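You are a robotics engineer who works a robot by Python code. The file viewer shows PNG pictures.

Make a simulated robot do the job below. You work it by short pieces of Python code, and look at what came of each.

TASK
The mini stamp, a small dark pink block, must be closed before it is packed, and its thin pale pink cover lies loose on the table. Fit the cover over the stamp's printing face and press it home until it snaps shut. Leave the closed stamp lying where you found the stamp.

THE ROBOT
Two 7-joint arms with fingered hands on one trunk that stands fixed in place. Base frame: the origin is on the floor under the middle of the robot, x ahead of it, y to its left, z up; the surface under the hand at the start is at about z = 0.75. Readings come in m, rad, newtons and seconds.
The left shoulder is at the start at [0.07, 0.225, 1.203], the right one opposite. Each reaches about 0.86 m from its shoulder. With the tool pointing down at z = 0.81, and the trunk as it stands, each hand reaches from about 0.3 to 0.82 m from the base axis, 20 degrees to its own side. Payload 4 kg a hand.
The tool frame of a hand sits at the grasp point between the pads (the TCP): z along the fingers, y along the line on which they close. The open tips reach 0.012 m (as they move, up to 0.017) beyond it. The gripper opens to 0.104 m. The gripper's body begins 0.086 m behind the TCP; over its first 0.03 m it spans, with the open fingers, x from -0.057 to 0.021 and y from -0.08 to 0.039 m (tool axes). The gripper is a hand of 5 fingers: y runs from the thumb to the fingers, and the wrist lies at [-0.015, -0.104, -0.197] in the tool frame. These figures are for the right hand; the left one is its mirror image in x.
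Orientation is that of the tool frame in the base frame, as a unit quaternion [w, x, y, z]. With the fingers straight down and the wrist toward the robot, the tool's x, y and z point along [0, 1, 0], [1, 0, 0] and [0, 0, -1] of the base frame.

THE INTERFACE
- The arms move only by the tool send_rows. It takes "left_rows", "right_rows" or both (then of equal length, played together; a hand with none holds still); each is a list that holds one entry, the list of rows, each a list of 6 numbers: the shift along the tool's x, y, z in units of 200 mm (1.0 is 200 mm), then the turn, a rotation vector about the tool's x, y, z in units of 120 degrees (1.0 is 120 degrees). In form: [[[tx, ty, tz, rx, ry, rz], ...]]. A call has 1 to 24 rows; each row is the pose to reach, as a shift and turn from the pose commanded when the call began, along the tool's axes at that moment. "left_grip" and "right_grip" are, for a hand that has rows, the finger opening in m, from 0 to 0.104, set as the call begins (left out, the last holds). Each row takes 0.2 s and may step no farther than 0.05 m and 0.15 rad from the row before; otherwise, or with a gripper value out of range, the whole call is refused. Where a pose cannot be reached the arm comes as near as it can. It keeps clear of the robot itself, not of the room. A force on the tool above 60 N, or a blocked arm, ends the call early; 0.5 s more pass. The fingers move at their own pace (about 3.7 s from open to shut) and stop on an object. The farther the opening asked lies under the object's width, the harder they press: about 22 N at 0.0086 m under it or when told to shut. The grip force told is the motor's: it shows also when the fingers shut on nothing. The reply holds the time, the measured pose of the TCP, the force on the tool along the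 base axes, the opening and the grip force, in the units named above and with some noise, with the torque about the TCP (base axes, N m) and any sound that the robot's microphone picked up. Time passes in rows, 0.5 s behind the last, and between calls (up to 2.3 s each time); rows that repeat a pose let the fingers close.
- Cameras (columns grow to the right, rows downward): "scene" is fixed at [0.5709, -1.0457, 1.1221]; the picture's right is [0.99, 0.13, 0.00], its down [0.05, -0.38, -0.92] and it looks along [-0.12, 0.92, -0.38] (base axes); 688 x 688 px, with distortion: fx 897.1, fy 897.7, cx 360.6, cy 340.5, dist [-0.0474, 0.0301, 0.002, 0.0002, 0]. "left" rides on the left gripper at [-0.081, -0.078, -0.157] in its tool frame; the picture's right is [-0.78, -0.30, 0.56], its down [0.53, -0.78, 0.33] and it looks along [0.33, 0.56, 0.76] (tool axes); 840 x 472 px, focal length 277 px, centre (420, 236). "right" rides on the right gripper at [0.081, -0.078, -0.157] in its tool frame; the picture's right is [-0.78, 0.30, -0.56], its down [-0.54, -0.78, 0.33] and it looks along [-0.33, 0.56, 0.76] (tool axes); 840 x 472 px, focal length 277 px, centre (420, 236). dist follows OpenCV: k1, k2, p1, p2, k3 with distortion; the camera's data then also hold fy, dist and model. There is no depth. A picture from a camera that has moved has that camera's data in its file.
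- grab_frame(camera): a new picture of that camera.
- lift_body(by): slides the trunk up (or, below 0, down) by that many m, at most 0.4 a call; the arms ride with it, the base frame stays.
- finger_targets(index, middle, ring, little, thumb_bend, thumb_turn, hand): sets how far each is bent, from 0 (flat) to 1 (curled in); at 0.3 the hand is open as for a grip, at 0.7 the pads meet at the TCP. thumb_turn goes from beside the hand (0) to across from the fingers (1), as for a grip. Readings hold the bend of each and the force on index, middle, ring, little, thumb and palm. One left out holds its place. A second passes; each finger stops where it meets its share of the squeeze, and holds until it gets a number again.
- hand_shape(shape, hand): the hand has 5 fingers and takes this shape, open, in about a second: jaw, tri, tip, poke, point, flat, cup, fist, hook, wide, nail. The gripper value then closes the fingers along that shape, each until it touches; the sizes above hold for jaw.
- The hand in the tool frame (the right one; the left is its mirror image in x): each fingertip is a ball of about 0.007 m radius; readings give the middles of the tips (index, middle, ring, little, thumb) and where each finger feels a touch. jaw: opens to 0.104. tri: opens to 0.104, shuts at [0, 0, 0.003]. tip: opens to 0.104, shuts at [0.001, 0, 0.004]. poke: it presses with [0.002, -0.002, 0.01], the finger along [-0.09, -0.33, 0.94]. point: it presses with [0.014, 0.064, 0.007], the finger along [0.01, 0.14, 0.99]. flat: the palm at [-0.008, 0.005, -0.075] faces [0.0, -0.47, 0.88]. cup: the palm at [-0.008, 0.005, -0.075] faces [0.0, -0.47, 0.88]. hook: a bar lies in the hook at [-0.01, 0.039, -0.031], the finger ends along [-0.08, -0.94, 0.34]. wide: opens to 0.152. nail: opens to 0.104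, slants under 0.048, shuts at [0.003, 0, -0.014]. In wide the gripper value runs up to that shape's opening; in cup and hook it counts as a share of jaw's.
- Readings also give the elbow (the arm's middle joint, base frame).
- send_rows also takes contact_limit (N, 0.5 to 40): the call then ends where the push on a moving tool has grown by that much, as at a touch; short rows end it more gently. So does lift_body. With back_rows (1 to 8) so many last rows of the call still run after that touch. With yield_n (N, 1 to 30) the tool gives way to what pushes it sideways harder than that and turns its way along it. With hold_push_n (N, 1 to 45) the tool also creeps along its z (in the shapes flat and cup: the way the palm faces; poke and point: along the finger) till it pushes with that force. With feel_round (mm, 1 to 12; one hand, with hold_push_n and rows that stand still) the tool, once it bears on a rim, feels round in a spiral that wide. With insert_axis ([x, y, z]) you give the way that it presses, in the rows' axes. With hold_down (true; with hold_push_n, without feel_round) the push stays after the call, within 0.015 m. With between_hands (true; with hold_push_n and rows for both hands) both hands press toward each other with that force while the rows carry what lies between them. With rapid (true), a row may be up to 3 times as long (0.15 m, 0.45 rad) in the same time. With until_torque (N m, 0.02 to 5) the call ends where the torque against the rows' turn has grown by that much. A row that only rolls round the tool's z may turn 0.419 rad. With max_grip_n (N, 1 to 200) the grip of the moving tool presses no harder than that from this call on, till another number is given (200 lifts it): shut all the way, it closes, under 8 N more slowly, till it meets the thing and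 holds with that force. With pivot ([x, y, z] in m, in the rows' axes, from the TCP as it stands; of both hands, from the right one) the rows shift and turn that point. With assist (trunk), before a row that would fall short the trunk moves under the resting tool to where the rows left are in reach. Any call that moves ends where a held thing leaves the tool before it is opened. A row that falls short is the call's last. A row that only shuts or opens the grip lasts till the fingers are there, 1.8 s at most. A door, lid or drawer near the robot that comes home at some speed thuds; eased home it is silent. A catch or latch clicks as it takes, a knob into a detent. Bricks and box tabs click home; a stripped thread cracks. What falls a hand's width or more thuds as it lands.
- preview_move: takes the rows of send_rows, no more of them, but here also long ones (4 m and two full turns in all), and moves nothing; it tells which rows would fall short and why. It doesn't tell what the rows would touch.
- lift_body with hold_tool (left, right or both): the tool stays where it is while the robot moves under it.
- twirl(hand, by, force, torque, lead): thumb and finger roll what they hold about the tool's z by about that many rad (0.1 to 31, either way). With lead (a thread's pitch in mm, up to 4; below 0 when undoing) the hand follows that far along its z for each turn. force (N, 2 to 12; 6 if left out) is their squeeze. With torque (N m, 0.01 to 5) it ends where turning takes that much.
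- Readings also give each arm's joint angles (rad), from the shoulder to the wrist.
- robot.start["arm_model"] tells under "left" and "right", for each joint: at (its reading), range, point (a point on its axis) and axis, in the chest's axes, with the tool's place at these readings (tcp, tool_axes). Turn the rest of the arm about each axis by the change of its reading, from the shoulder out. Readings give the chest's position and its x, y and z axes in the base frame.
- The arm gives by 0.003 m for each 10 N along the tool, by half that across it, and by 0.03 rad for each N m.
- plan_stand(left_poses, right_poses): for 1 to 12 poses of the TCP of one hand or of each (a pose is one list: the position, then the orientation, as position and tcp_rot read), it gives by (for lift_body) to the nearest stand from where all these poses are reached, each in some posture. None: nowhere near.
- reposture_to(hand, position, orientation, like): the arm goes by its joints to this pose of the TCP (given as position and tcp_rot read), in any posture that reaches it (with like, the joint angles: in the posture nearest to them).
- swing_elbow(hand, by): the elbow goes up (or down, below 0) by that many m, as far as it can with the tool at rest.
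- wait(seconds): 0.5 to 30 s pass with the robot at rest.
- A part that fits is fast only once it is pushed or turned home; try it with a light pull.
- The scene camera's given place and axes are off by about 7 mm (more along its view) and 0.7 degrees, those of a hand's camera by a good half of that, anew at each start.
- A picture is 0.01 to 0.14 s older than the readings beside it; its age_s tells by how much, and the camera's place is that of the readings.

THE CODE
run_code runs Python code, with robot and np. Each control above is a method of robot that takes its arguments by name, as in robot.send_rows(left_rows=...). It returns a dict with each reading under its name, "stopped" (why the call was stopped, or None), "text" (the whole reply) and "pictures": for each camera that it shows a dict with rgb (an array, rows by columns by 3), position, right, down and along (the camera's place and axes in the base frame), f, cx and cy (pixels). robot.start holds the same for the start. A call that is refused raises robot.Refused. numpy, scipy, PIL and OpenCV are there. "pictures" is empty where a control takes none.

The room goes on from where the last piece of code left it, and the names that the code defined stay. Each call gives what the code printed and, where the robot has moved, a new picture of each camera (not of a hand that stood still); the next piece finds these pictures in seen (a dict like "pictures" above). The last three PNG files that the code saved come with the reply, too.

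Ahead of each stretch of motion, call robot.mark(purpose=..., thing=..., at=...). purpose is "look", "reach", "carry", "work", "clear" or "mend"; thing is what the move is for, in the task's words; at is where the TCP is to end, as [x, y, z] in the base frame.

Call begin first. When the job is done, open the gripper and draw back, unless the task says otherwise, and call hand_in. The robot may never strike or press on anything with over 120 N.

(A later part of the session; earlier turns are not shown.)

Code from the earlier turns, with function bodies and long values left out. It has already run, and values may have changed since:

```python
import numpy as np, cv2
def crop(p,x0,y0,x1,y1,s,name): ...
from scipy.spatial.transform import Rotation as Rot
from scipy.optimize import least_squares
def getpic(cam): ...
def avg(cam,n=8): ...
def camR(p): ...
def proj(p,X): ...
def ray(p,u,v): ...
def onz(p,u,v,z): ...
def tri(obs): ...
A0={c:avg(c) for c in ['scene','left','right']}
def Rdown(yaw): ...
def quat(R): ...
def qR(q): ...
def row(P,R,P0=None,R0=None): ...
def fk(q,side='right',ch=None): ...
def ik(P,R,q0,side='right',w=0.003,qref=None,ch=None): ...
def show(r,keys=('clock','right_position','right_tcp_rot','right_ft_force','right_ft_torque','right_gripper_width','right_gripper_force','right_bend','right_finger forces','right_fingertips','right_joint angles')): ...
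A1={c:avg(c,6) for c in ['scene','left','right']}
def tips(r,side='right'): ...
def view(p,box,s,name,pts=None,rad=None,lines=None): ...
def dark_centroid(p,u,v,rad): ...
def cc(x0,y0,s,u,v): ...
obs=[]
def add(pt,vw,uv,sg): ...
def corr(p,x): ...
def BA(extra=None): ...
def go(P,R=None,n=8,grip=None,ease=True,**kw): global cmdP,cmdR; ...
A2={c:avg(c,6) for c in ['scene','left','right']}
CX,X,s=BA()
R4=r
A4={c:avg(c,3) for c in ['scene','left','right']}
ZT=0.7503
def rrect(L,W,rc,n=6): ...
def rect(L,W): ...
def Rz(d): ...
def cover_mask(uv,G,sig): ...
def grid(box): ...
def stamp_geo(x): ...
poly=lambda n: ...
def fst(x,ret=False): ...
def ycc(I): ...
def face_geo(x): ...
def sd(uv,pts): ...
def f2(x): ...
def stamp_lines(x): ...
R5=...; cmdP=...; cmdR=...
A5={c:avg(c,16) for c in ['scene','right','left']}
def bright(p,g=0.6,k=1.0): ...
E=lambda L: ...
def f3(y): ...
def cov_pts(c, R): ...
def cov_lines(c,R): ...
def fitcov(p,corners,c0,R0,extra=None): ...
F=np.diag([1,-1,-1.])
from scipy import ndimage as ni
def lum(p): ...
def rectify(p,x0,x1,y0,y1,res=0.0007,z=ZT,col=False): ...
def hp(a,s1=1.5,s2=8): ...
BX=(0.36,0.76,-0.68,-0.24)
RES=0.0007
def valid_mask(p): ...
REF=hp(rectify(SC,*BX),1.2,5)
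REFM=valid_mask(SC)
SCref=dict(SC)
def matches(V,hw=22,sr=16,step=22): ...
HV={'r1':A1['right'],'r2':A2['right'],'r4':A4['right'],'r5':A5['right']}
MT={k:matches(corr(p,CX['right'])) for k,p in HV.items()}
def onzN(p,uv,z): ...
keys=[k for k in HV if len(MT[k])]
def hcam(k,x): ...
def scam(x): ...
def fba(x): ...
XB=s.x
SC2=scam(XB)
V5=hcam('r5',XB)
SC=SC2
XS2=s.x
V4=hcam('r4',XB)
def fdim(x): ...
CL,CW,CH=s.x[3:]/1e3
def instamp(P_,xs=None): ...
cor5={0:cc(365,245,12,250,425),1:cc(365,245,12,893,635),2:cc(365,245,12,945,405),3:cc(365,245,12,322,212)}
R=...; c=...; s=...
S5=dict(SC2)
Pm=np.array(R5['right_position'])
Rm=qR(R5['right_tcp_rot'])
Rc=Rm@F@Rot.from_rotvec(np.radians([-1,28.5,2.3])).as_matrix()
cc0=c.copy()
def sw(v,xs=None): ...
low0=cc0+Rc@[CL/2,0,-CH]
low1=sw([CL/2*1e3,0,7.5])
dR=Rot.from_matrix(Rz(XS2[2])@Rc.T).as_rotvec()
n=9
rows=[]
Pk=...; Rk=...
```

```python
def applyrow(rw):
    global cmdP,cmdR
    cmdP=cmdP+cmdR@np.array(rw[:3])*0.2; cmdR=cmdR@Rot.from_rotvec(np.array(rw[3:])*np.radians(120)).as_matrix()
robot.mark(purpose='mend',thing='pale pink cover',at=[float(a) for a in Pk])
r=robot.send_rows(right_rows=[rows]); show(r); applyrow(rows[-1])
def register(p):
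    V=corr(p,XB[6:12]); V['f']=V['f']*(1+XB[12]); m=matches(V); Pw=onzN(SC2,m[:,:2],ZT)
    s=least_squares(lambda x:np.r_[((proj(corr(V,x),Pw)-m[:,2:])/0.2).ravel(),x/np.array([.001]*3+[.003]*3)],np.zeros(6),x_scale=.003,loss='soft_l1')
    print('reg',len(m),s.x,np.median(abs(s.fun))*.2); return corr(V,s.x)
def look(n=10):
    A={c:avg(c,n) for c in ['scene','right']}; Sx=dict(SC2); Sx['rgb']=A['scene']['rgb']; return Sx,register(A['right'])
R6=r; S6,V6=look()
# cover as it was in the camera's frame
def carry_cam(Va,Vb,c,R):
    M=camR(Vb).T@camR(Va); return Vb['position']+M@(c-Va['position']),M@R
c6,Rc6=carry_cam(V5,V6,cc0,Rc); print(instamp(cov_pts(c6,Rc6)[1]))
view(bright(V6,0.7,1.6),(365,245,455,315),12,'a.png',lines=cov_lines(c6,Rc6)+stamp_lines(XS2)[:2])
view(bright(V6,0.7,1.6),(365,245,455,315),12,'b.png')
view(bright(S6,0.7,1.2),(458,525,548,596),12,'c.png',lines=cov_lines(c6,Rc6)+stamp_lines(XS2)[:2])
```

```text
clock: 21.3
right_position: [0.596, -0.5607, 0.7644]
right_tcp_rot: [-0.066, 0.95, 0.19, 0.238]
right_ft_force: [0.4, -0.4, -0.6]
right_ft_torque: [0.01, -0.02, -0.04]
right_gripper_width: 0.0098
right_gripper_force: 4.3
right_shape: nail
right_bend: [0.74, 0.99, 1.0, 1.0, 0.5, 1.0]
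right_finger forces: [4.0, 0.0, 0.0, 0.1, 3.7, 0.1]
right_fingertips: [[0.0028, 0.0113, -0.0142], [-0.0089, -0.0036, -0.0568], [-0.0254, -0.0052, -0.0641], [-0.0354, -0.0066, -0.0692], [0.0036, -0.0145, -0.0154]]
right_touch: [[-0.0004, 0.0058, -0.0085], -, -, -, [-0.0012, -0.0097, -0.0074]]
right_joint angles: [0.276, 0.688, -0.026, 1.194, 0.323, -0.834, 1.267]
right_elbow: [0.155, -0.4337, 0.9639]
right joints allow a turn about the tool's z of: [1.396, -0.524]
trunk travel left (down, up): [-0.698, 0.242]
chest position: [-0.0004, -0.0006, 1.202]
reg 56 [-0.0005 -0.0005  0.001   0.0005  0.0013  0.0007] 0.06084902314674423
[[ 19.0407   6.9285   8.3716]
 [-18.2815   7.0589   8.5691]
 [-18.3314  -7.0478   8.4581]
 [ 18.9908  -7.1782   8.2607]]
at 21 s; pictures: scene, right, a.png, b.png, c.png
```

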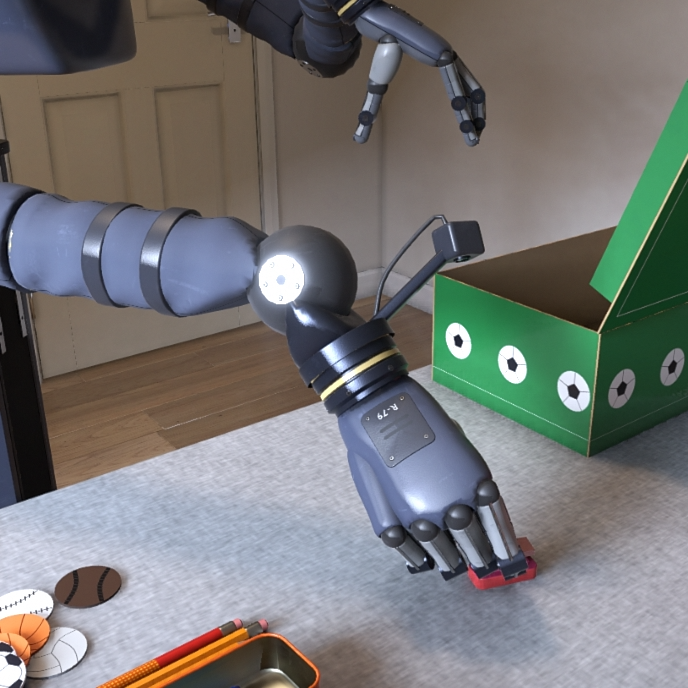

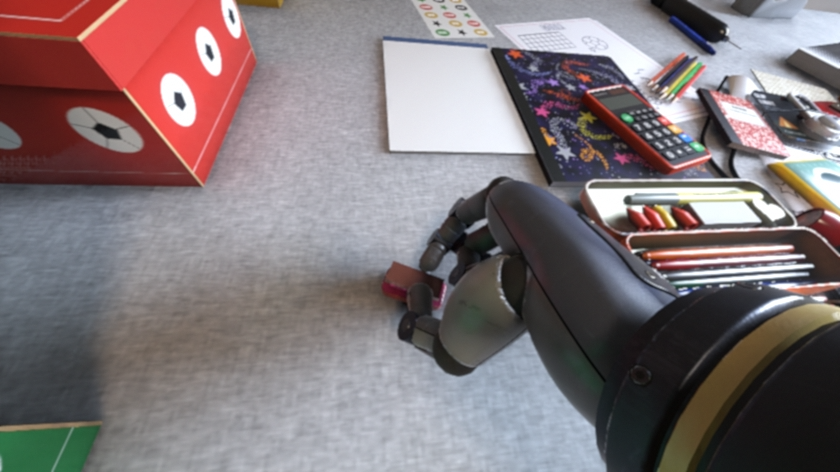

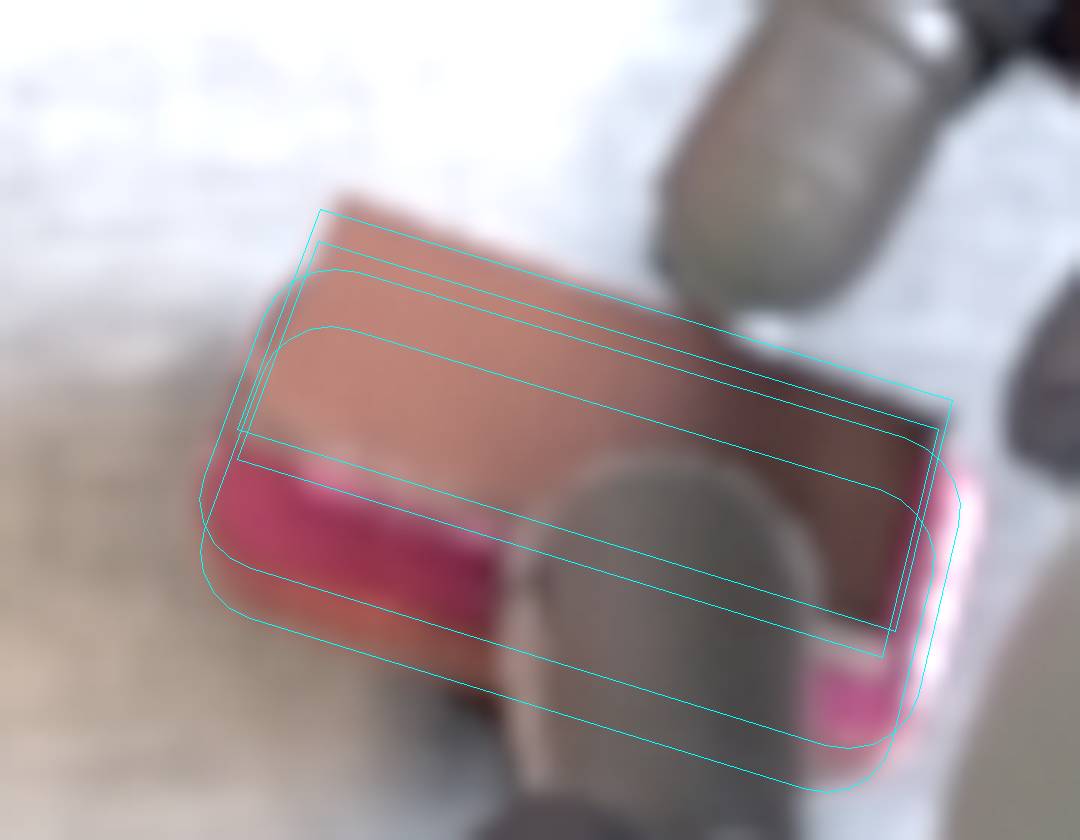

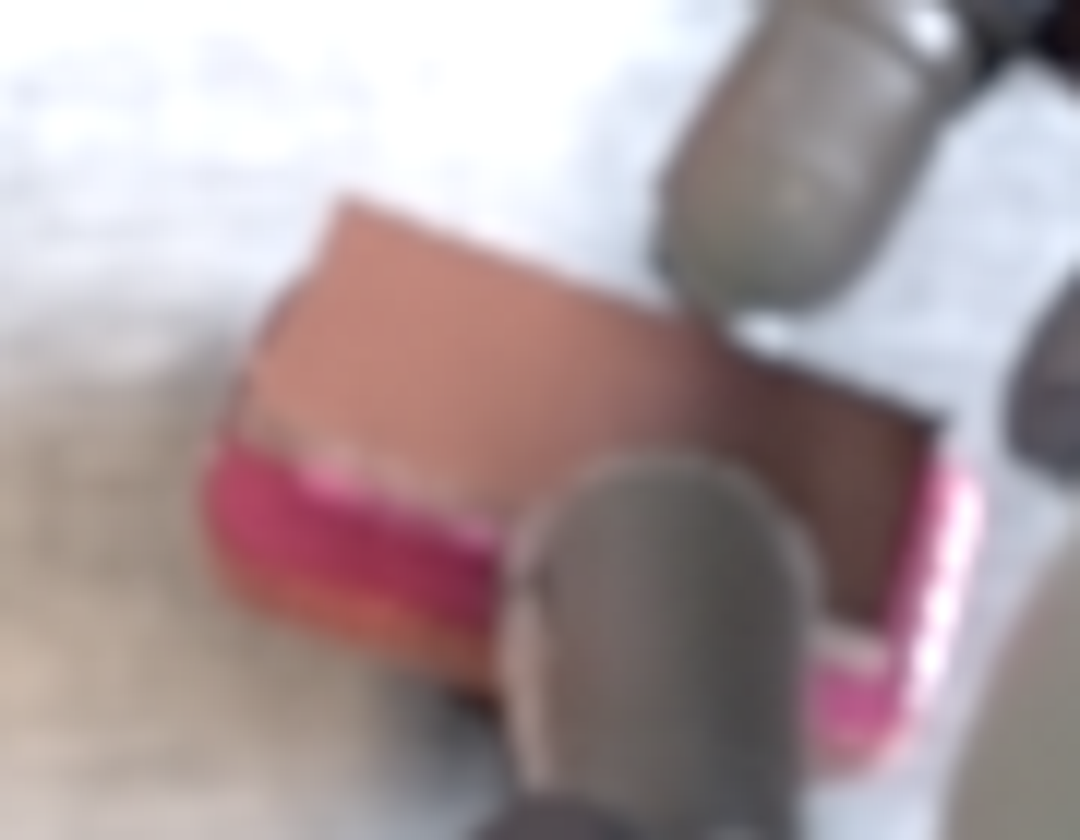

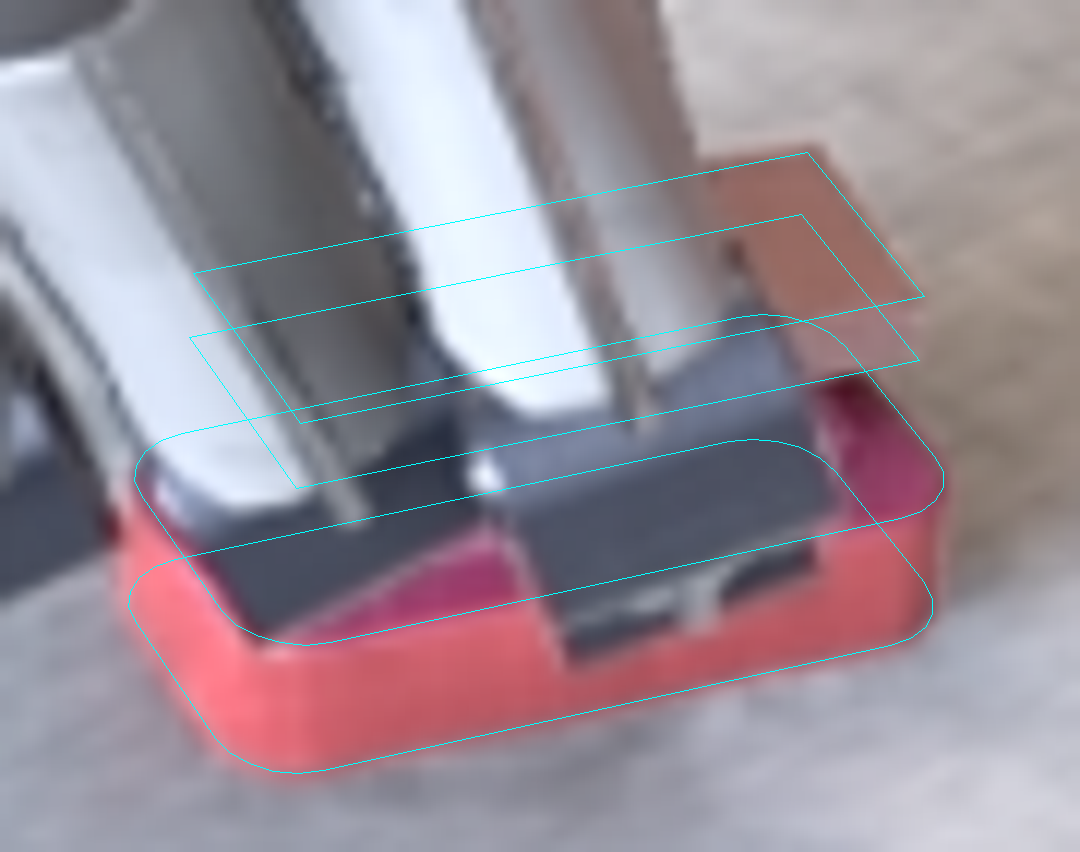

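```python
def find_edge(p,A_,B_,t0,t1,rng_=1.6,step=1.5):
    g=ni.gaussian_filter(lum(p),0.5); a,b=proj(p,[A_,B_]); d=b-a; Ln=np.linalg.norm(d); nrm=np.array([-d[1],d[0]])/Ln
    ts=np.linspace(t0,t1,max(2,int(Ln*(t1-t0)/step))); ss=np.arange(-rng_,rng_+.01,0.05); out=[]
    base=proj(p,np.array(A_)+np.outer(ts,np.array(B_)-A_))
    x0,y0=np.floor(base.min(0)-10).astype(int); x1,y1=np.ceil(base.max(0)+10).astype(int); sub=g[y0:y1,x0:x1]
    for q in base:
        pr=np.mean([ni.map_coordinates(sub,((q+o*d/Ln)[None]+ss[:,None]*nrm-[x0,y0])[:,::-1].T,order=3) for o in (-.75,0,.75)],0)
        gr=abs(np.gradient(pr))/0.05; i=gr.argmax()
        if 0<i<len(ss)-1 and gr[i]>3: out.append(q+ss[i]*nrm)
    return np.array(out).reshape(-1,2)
def ldist(p,A_,B_,pts):
    a,b=proj(p,[A_,B_]); d=(b-a)/np.linalg.norm(b-a); return (pts-a)@np.array([-d[1],d[0]])
def fit_edges(c,R,spec,prior=None,it=2):
    for _ in range(it):
        P8=np.r_[cov_pts(c,R)]; found=[find_edge(p,P8[i],P8[j],t0,t1) for p,i,j,t0,t1 in spec]
        def f(x):
            Rn=R@Rot.from_rotvec(x[3:]).as_matrix(); cn=c+x[:3]/1e3; Q=np.r_[cov_pts(cn,Rn)]
            return np.r_[np.concatenate([ldist(p,Q[i],Q[j],e)/(0.25*max(1,len(e)/3)**.5) for (p,i,j,_,_),e in zip(spec,found)]),x[:3]/3,x[3:]/0.1,[] if prior is None else prior(cn,Rn)]
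        s=least_squares(f,np.zeros(6),loss='soft_l1'); c=c+s.x[:3]/1e3; R=R@Rot.from_rotvec(s.x[3:]).as_matrix()
    Q=np.r_[cov_pts(c,R)]
    print([(i,j,len(e),round(float(np.mean(ldist(p,Q[i],Q[j],e))),2) if len(e) else None) for (p,i,j,_,_),e in zip(spec,found)])
    sg=np.sqrt(np.diag(np.linalg.inv(s.jac.T@s.jac))); print('sigma',sg[:3],np.degrees(sg[3:]))
    print('bottom centre',instamp(c-R[:,2]*CH),'rot',np.degrees(Rot.from_matrix(Rz(XS2[2]).T@R).as_rotvec())); return c,R
H=lambda u,v:cc(365,245,12,u,v); Sg=lambda u,v:cc(458,525,12,u,v)
c,R,s=fitcov(V6,{0:H(245,403),1:H(888,633),2:H(946,420),3:H(340,186)},c6,Rc6,lambda t,b:np.r_[proj(S6,t[0])[0]-Sg(815,143),proj(S6,t[3])[0]-Sg(922,297),proj(S6,b[3])[0]-Sg(918,362)])
print(np.round(s.fun,2)); print('bottom centre',instamp(c-R[:,2]*CH),'rot',np.degrees(Rot.from_matrix(Rz(XS2[2]).T@R).as_rotvec()))
spec=[(V6,3,2,.04,.5),(V6,3,2,.75,.97),(V6,3,0,.08,.4),(V6,2,1,.1,.9),(V6,0,1,.9,.98),(V6,4,5,.02,.07),(V6,4,5,.2,.38),(V6,4,5,.92,.98),(S6,0,1,.02,.15),(S6,0,3,.1,.9),(S6,3,7,.2,.8),(S6,7,6,.09,.16)]
c6,Rc6=fit_edges(c,R,spec)
print(instamp(cov_pts(c6,Rc6)[1]))
Rm=qR(R6['right_tcp_rot']);Pm=np.array(R6['right_position']); print('touch',instamp(Pm+np.array([[-0.0004,0.0058,-0.0085],[-0.0012,-0.0097,-0.0074]])@Rm.T))
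def grey(p,g=0.7,k=1.3):
    q=dict(p); q['rgb']=np.dstack([lum(p)]*3); return bright(q,g,k)
view(grey(V6,0.7,1.6),(365,245,455,315),12,'a.png',lines=cov_lines(c6,Rc6))
view(grey(S6,0.7,1.2),(458,525,548,596),12,'c.png',lines=cov_lines(c6,Rc6))
```

```text
[ 0.2  -0.15  0.3   0.57  0.52 -0.14 -0.34  0.34  0.05 -0.1   0.37  0.24
  0.51 -0.18]
bottom centre [[ 0.3914 -0.3851  8.078 ]] rot [ 3.7414 -4.1585 -1.8327]
[(3, 2, 16, -0.38), (3, 2, 8, -0.02), (3, 0, 4, 0.02), (2, 1, 6, -0.35), (0, 1, 3, 0.0), (4, 5, 2, 0.19), (4, 5, 5, 0.87), (4, 5, 0, None), (0, 1, 4, 0.05), (0, 3, 8, -0.17), (3, 7, 2, -0.25), (7, 6, 2, -0.34)]
sigma [0.096  0.2406 0.5117] [0.9949 1.9035 0.9297]
bottom centre [[0.0645 0.2408 9.0693]] rot [ 2.664  -0.526  -2.9732]
[[ 19.0643   6.3057   9.5473]
 [-18.2069   8.2489   9.25  ]
 [-18.9353  -5.8242   8.5912]
 [ 18.3359  -7.7673   8.8886]]
touch [[-5.4622 -5.4503 12.6765]
 [-5.0619 10.0832 11.8709]]
at 21 s; pictures: a.png, c.png
```

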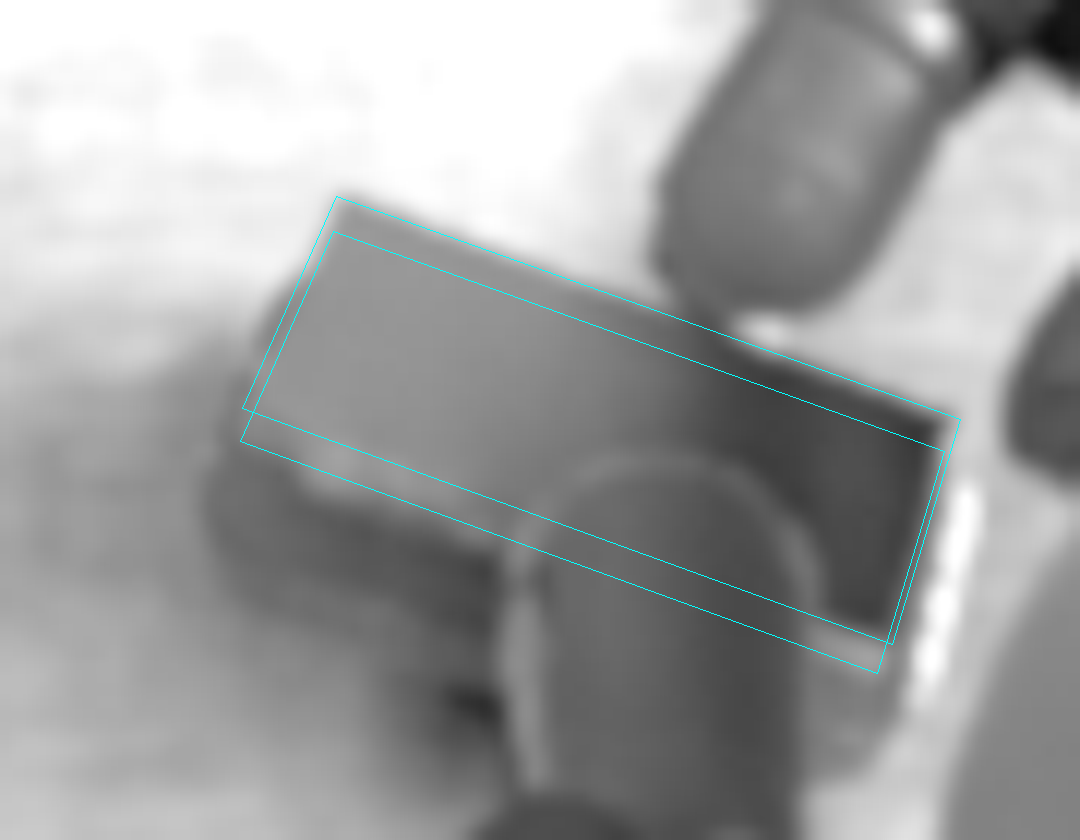

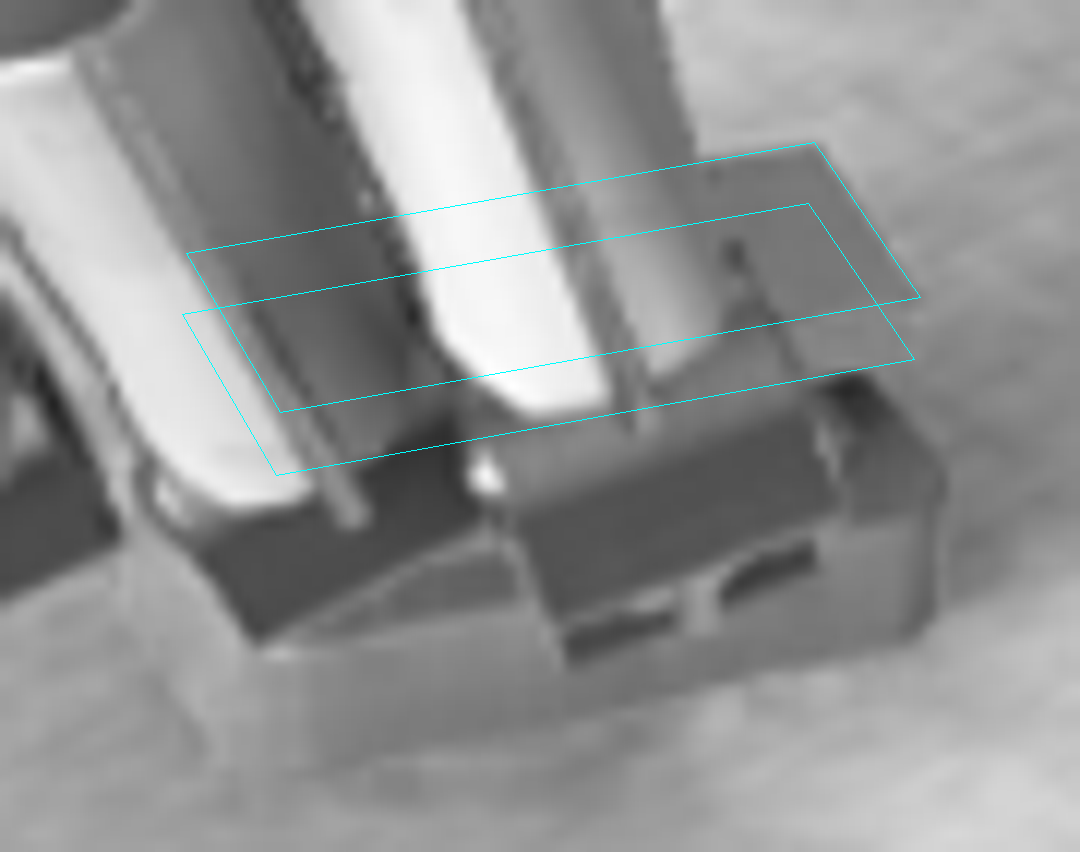

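```python
def move_cover(r_,cb,Rc_,cb1,Rc1,n=4,**kw):
    Rm=qR(r_['right_tcp_rot']);Pm=np.array(r_['right_position'])
    dR=Rot.from_matrix(Rc1@Rc_.T).as_rotvec(); rows=[]
    for k in range(1,n+1):
        s_=k/n; D=Rot.from_rotvec(dR*s_).as_matrix()
        rows.append(row(cb+(cb1-cb)*s_+D@(Pm-cb),D@Rm,Pm,Rm))
    r=robot.send_rows(right_rows=[rows],**kw); applyrow(rows[-1]); return r
cb=sw([0.2,0.05,8.8]); Rc_=Rz(XS2[2])@Rot.from_rotvec(np.radians([2.5,-1,-2.8])).as_matrix()
robot.mark(purpose='carry',thing='pale pink cover',at=[0.596,-0.561,0.757])
r=move_cover(R6,cb,Rc_,sw([0,0,4.0]),Rz(XS2[2]),n=4); show(r)
R7=r; S7,V7=look()
c7,Rc7=carry_cam(V6,V7,c6,Rc6); print(instamp(cov_pts(c7,Rc7)[1]))
view(bright(V7,0.7,1.6),(365,245,455,315),12,'a.png',lines=cov_lines(c7,Rc7)+stamp_lines(XS2)[1:3])
view(bright(V7,0.7,1.6),(365,245,455,315),12,'b.png')
view(bright(S7,0.7,1.2),(458,525,548,596),12,'c.png',lines=cov_lines(c7,Rc7)+stamp_lines(XS2)[1:3])
```

```text
clock: 22.4
right_position: [0.5956, -0.5601, 0.7591]
right_tcp_rot: [-0.048, 0.946, 0.218, 0.234]
right_ft_force: [0.7, 0.4, -0.4]
right_ft_torque: [-0.01, 0.0, 0.01]
right_gripper_width: 0.0098
right_gripper_force: 5.5
right_shape: nail
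right_bend: [0.74, 0.99, 1.0, 1.0, 0.5, 1.0]
right_finger forces: [4.0, 0.0, 0.0, 0.1, 3.6, 0.1]
right_fingertips: [[0.0028, 0.0113, -0.0142], [-0.0089, -0.0036, -0.0568], [-0.0254, -0.0052, -0.0641], [-0.0354, -0.0066, -0.0692], [0.0036, -0.0145, -0.0154]]
right_touch: [[-0.0002, 0.0063, -0.0079], -, -, -, [-0.0013, -0.0095, -0.0085]]
right_joint angles: [0.265, 0.689, -0.044, 1.189, 0.309, -0.785, 1.236]
right_elbow: [0.1581, -0.4353, 0.9608]
right joints allow a turn about the tool's z of: [1.396, -0.524]
trunk travel left (down, up): [-0.698, 0.242]
chest position: [-0.0004, -0.0005, 1.202]
reg 53 [ 0.0003 -0.0003  0.0002  0.001   0.0029 -0.0003] 0.05158535546456733
[[ 19.3073   7.4511   4.2237]
 [-18.0151   7.598    4.3704]
 [-18.0707  -6.5091   4.3492]
 [ 19.2517  -6.656    4.2026]]
at 22 s; pictures: scene, right, a.png, b.png, c.png
```

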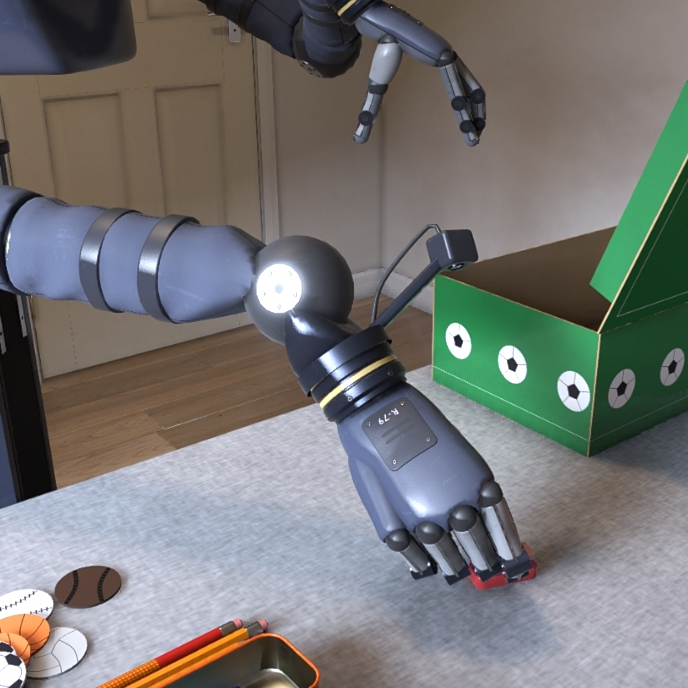

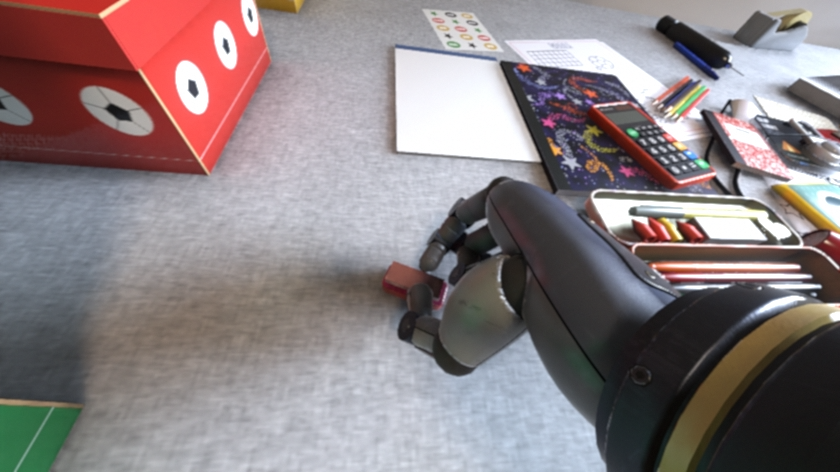

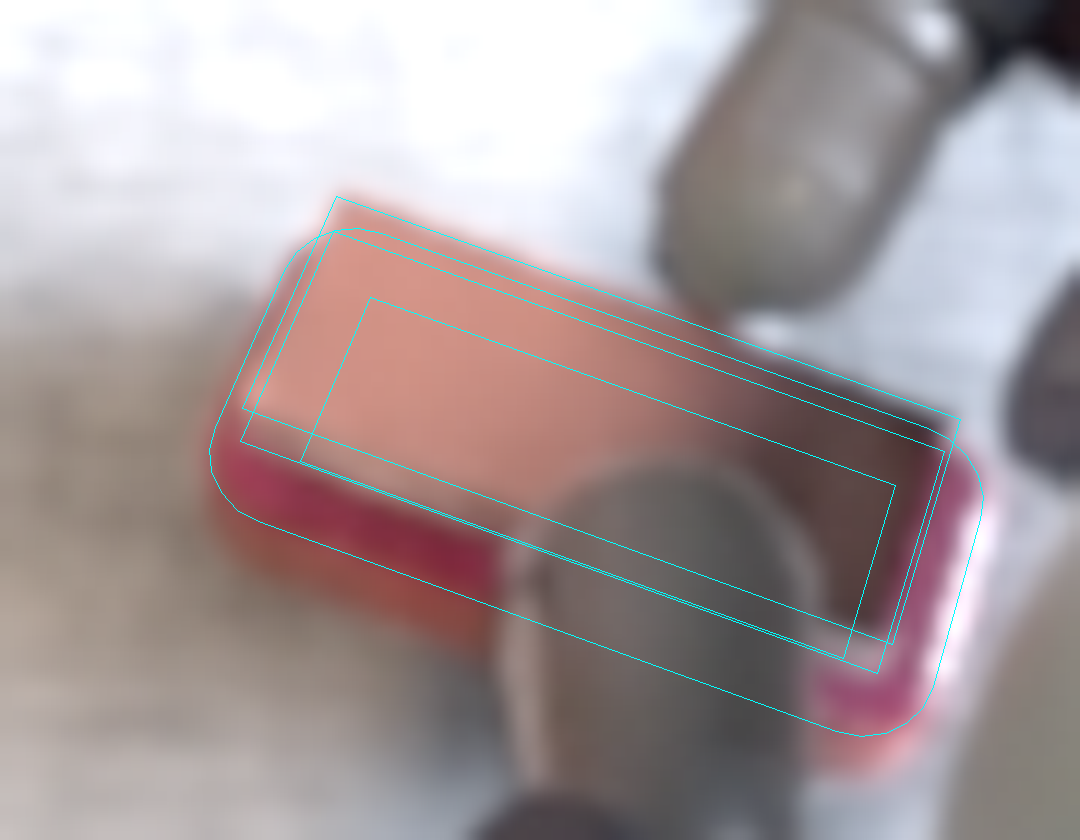

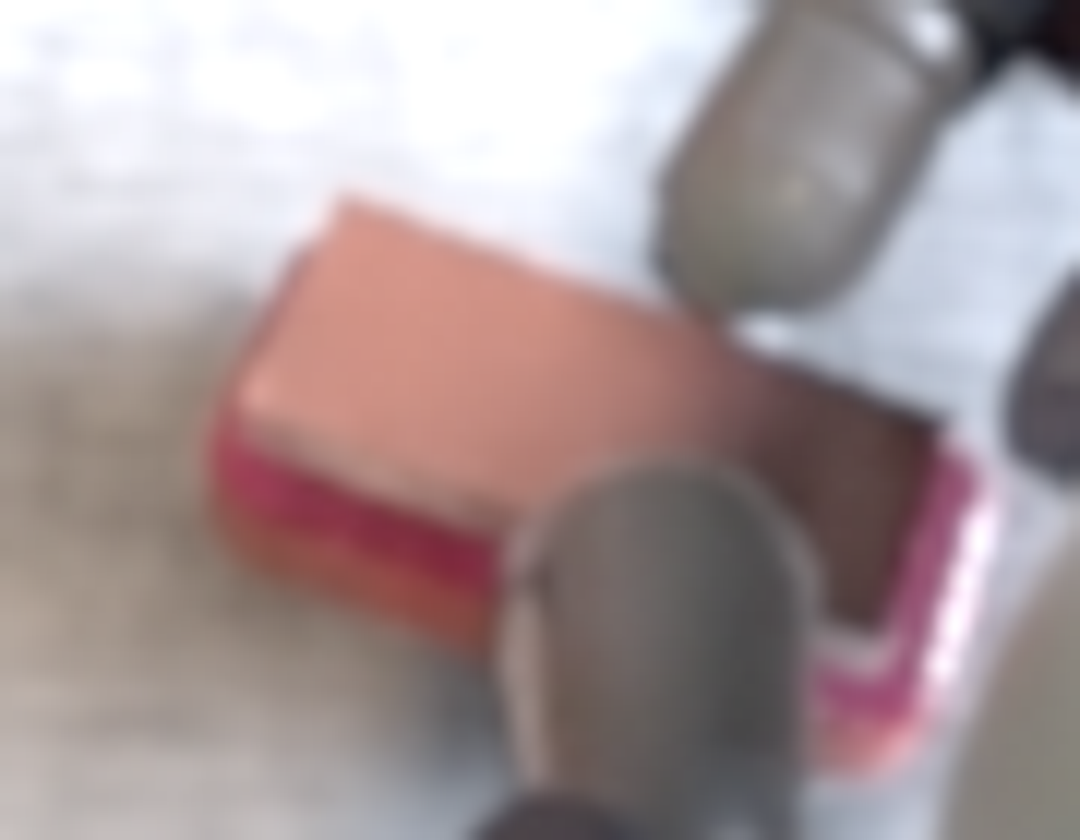

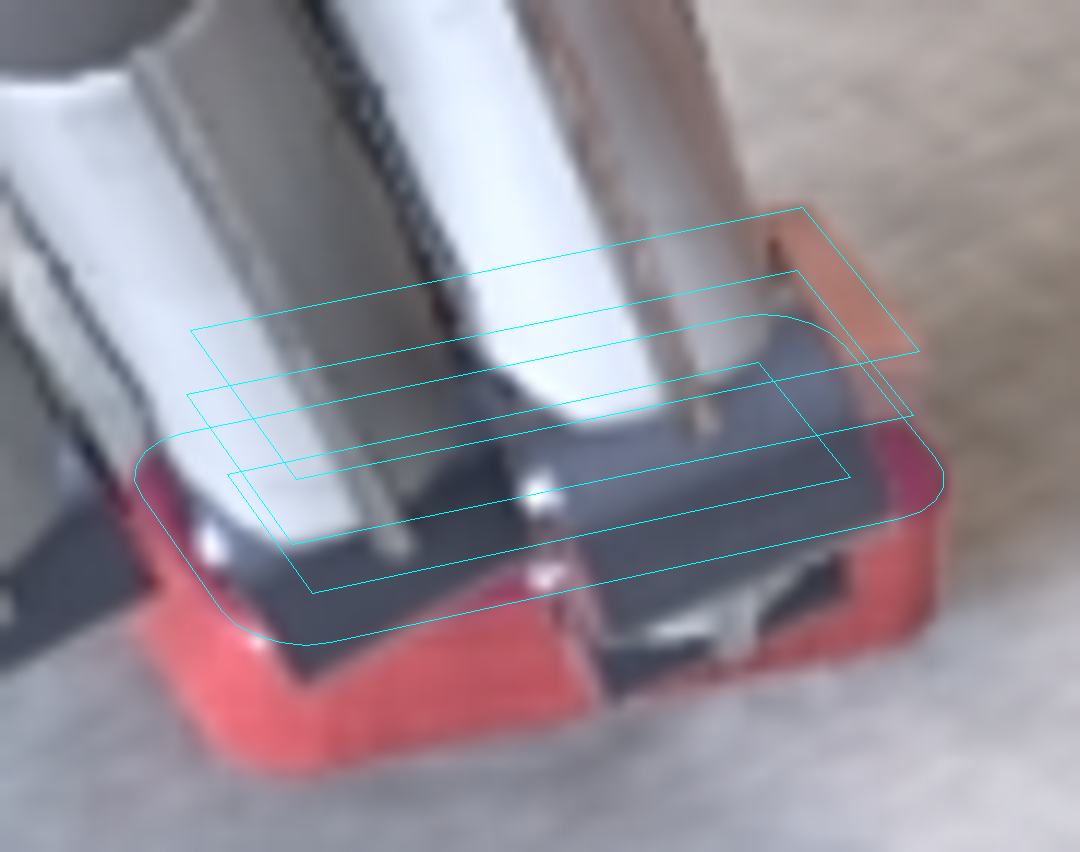

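```python
def shift_rows(r_,ds):
    Rm=qR(r_['right_tcp_rot']); return [list(Rm.T@(Rz(XS2[2])@np.array(d)/1e3)/0.2)+[0,0,0] for d in ds]
rows=shift_rows(R7,[[-0.7,-0.4,-z] for z in (0.3,0.9,1.5,2.1,2.7,3.3,3.9,4.5,5.0)])
r=robot.send_rows(right_rows=[rows],contact_limit=2.0); show(r); print(r['stopped'])
R8=r; S8,V8=look()
c8,Rc8=carry_cam(V6,V8,c6,Rc6); print(instamp(cov_pts(c8,Rc8)[1]))
view(bright(V8,0.7,1.6),(365,245,455,315),12,'a.png',lines=cov_lines(c8,Rc8)+stamp_lines(XS2)[1:3])
view(bright(V8,0.7,1.6),(365,245,455,315),12,'b.png')
view(bright(S8,0.7,1.2),(458,525,548,596),12,'c.png',lines=cov_lines(c8,Rc8)+stamp_lines(XS2)[1:3])
```

```text
clock: 24.5
right_position: [0.5946, -0.5608, 0.7578]
right_tcp_rot: [-0.048, 0.946, 0.218, 0.234]
right_ft_force: [1.5, -0.5, 1.7]
right_ft_torque: [0.01, 0.01, 0.0]
right_gripper_width: 0.009
right_gripper_force: 4.8
right_shape: nail
right_bend: [0.74, 0.99, 1.0, 1.0, 0.5, 1.0]
right_finger forces: [4.7, 0.0, 0.1, 0.1, 4.7, 0.0]
right_fingertips: [[0.0043, 0.0104, -0.0143], [-0.0089, -0.0036, -0.0568], [-0.0254, -0.0052, -0.0641], [-0.0354, -0.0066, -0.0692], [0.0015, -0.0152, -0.0149]]
right_touch: [[-0.0003, 0.0046, -0.0078], -, -, -, [-0.0015, -0.0088, -0.0072]]
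right_joint angles: [0.262, 0.688, -0.042, 1.183, 0.307, -0.778, 1.236]
right_elbow: [0.1559, -0.4324, 0.9597]
right joints allow a turn about the tool's z of: [1.396, -0.524]
trunk travel left (down, up): [-0.697, 0.243]
chest position: [-0.0005, -0.0004, 1.202]
stopped in row 8 (right hand): the force on the tool changed by as much as was asked; the commanded pose now lies on the row's line, as far along as the tool got
stopped in row 8 (right hand): the force on the tool changed by as much as was asked; the commanded pose now lies on the row's line, as far along as the tool got
reg 56 [ 0.0003 -0.0007  0.0002  0.0003  0.0011  0.0015] 0.06351960524352762
[[ 18.2244   7.8566   1.522 ]
 [-19.0977   8.0214   1.7232]
 [-19.1601  -6.0857   1.6935]
 [ 18.1619  -6.2505   1.4924]]
at 25 s; pictures: scene, a.png, b.png, c.png
```

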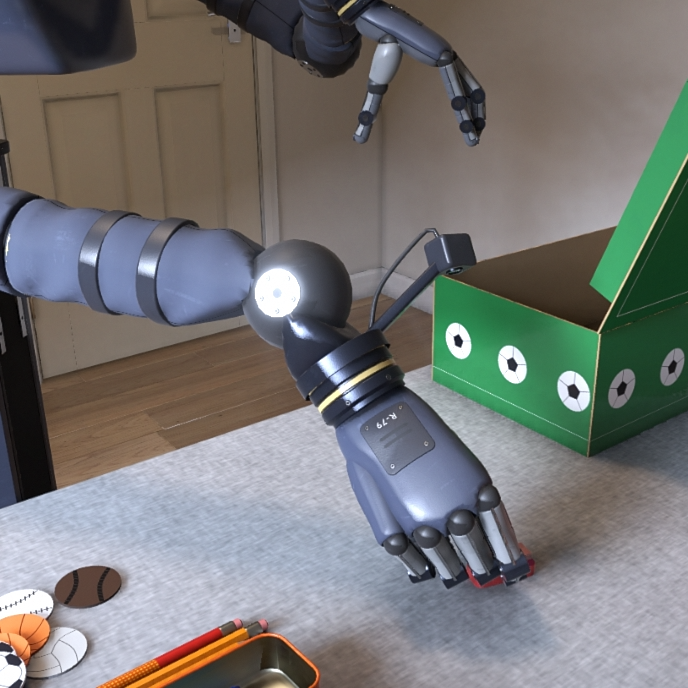

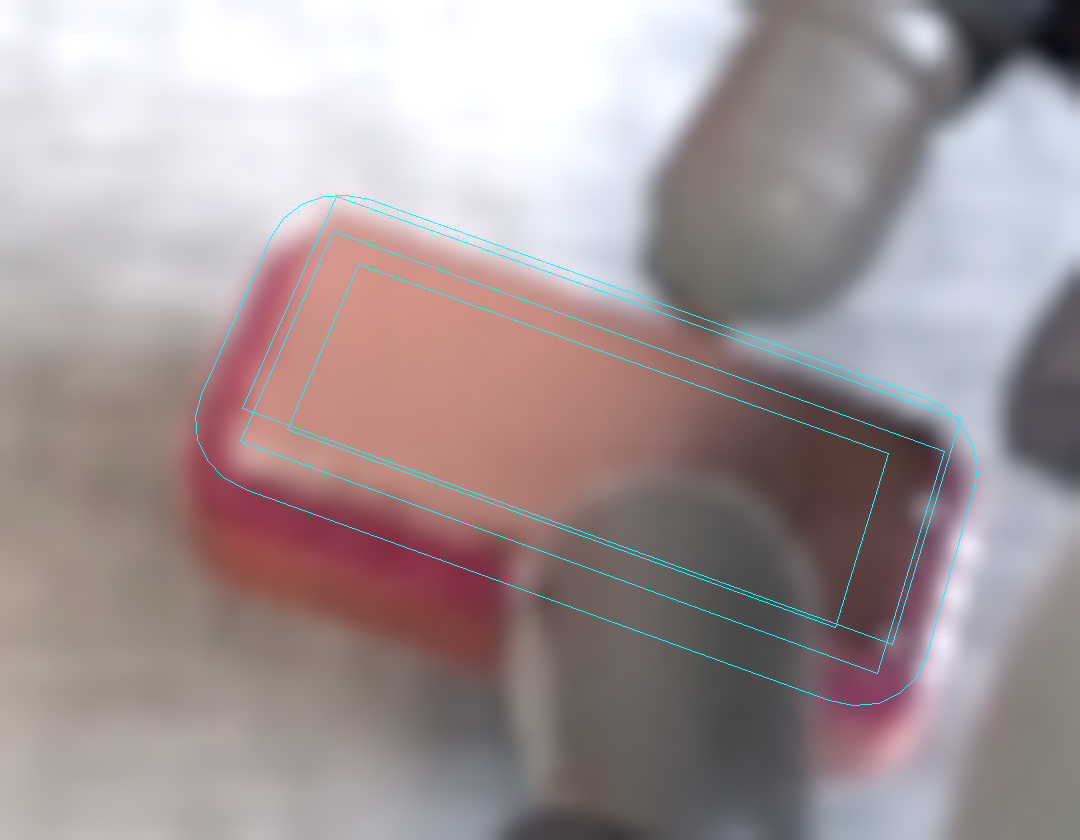

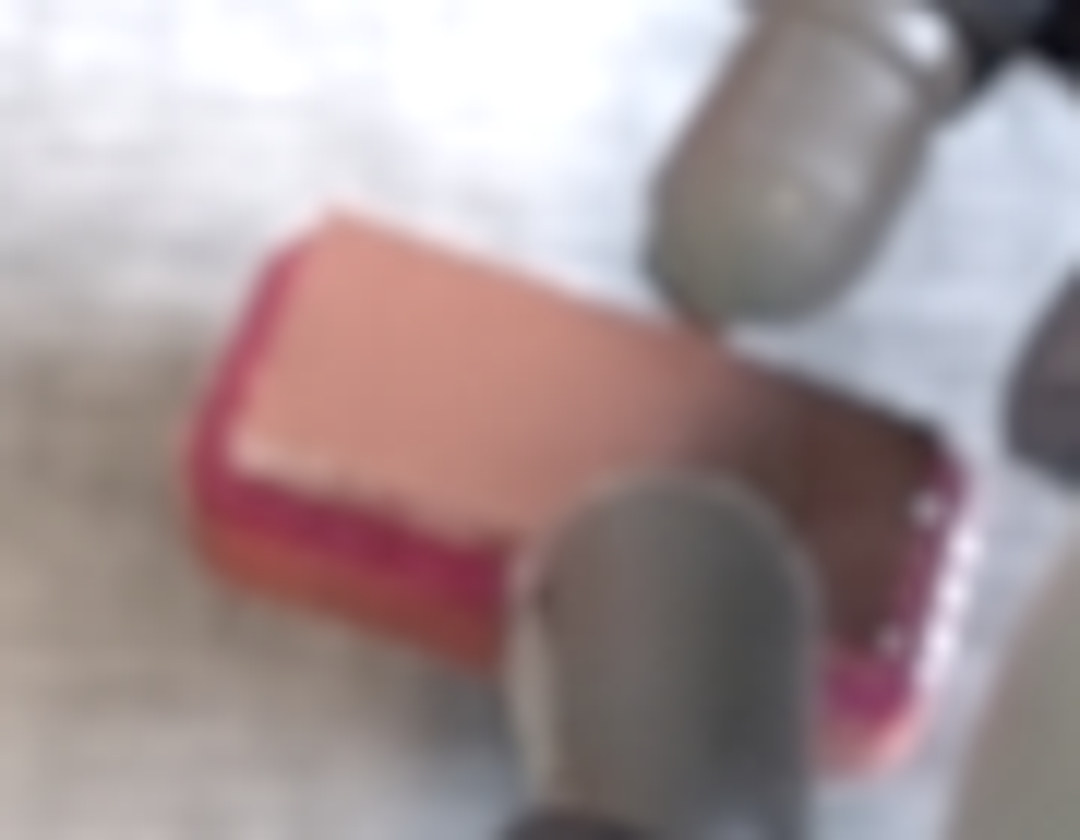

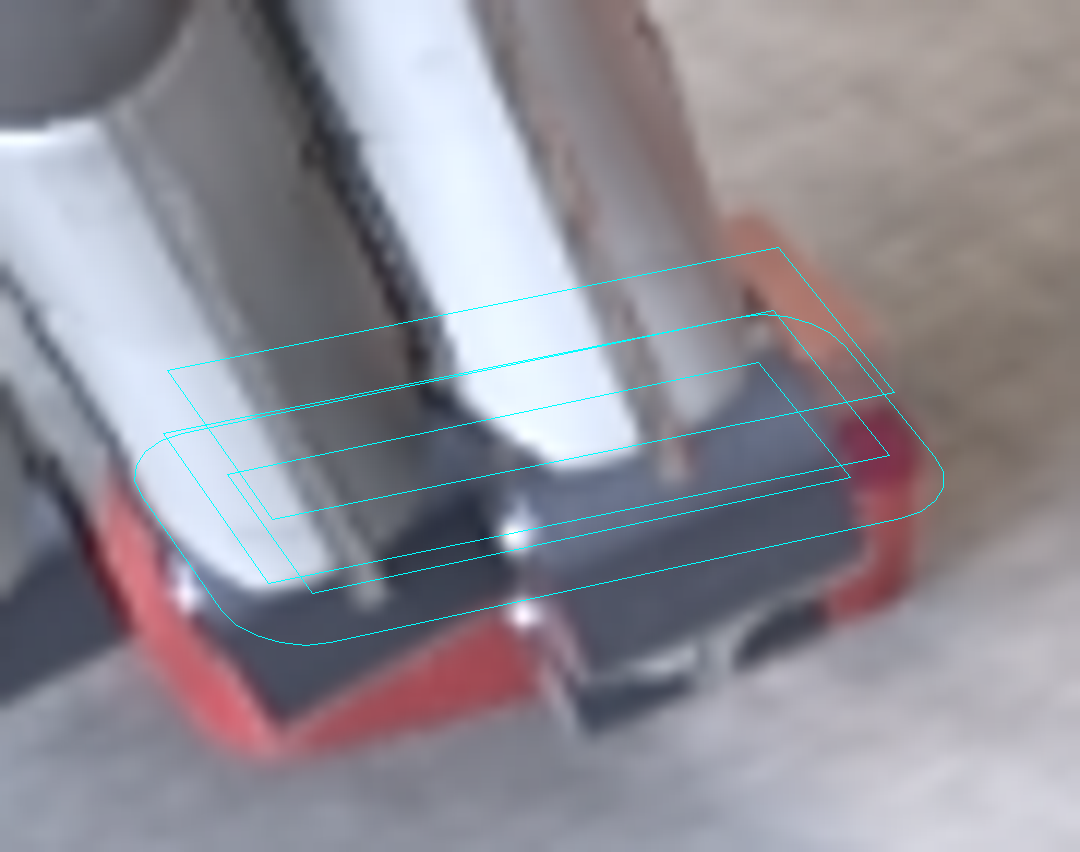

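```python
S8,V8=look(16)
view(grey(V8,0.7,1.6),(365,245,455,315),12,'a.png')
view(grey(S8,0.7,1.3),(458,525,548,596),12,'b.png')
view(bright(S8,0.7,1.2),(458,525,548,596),12,'c.png')
```

```text
reg 56 [ 0.0003 -0.0007  0.0002  0.0003  0.0011  0.0015] 0.06424940389771905
at 25 s; pictures: a.png, b.png, c.png
```

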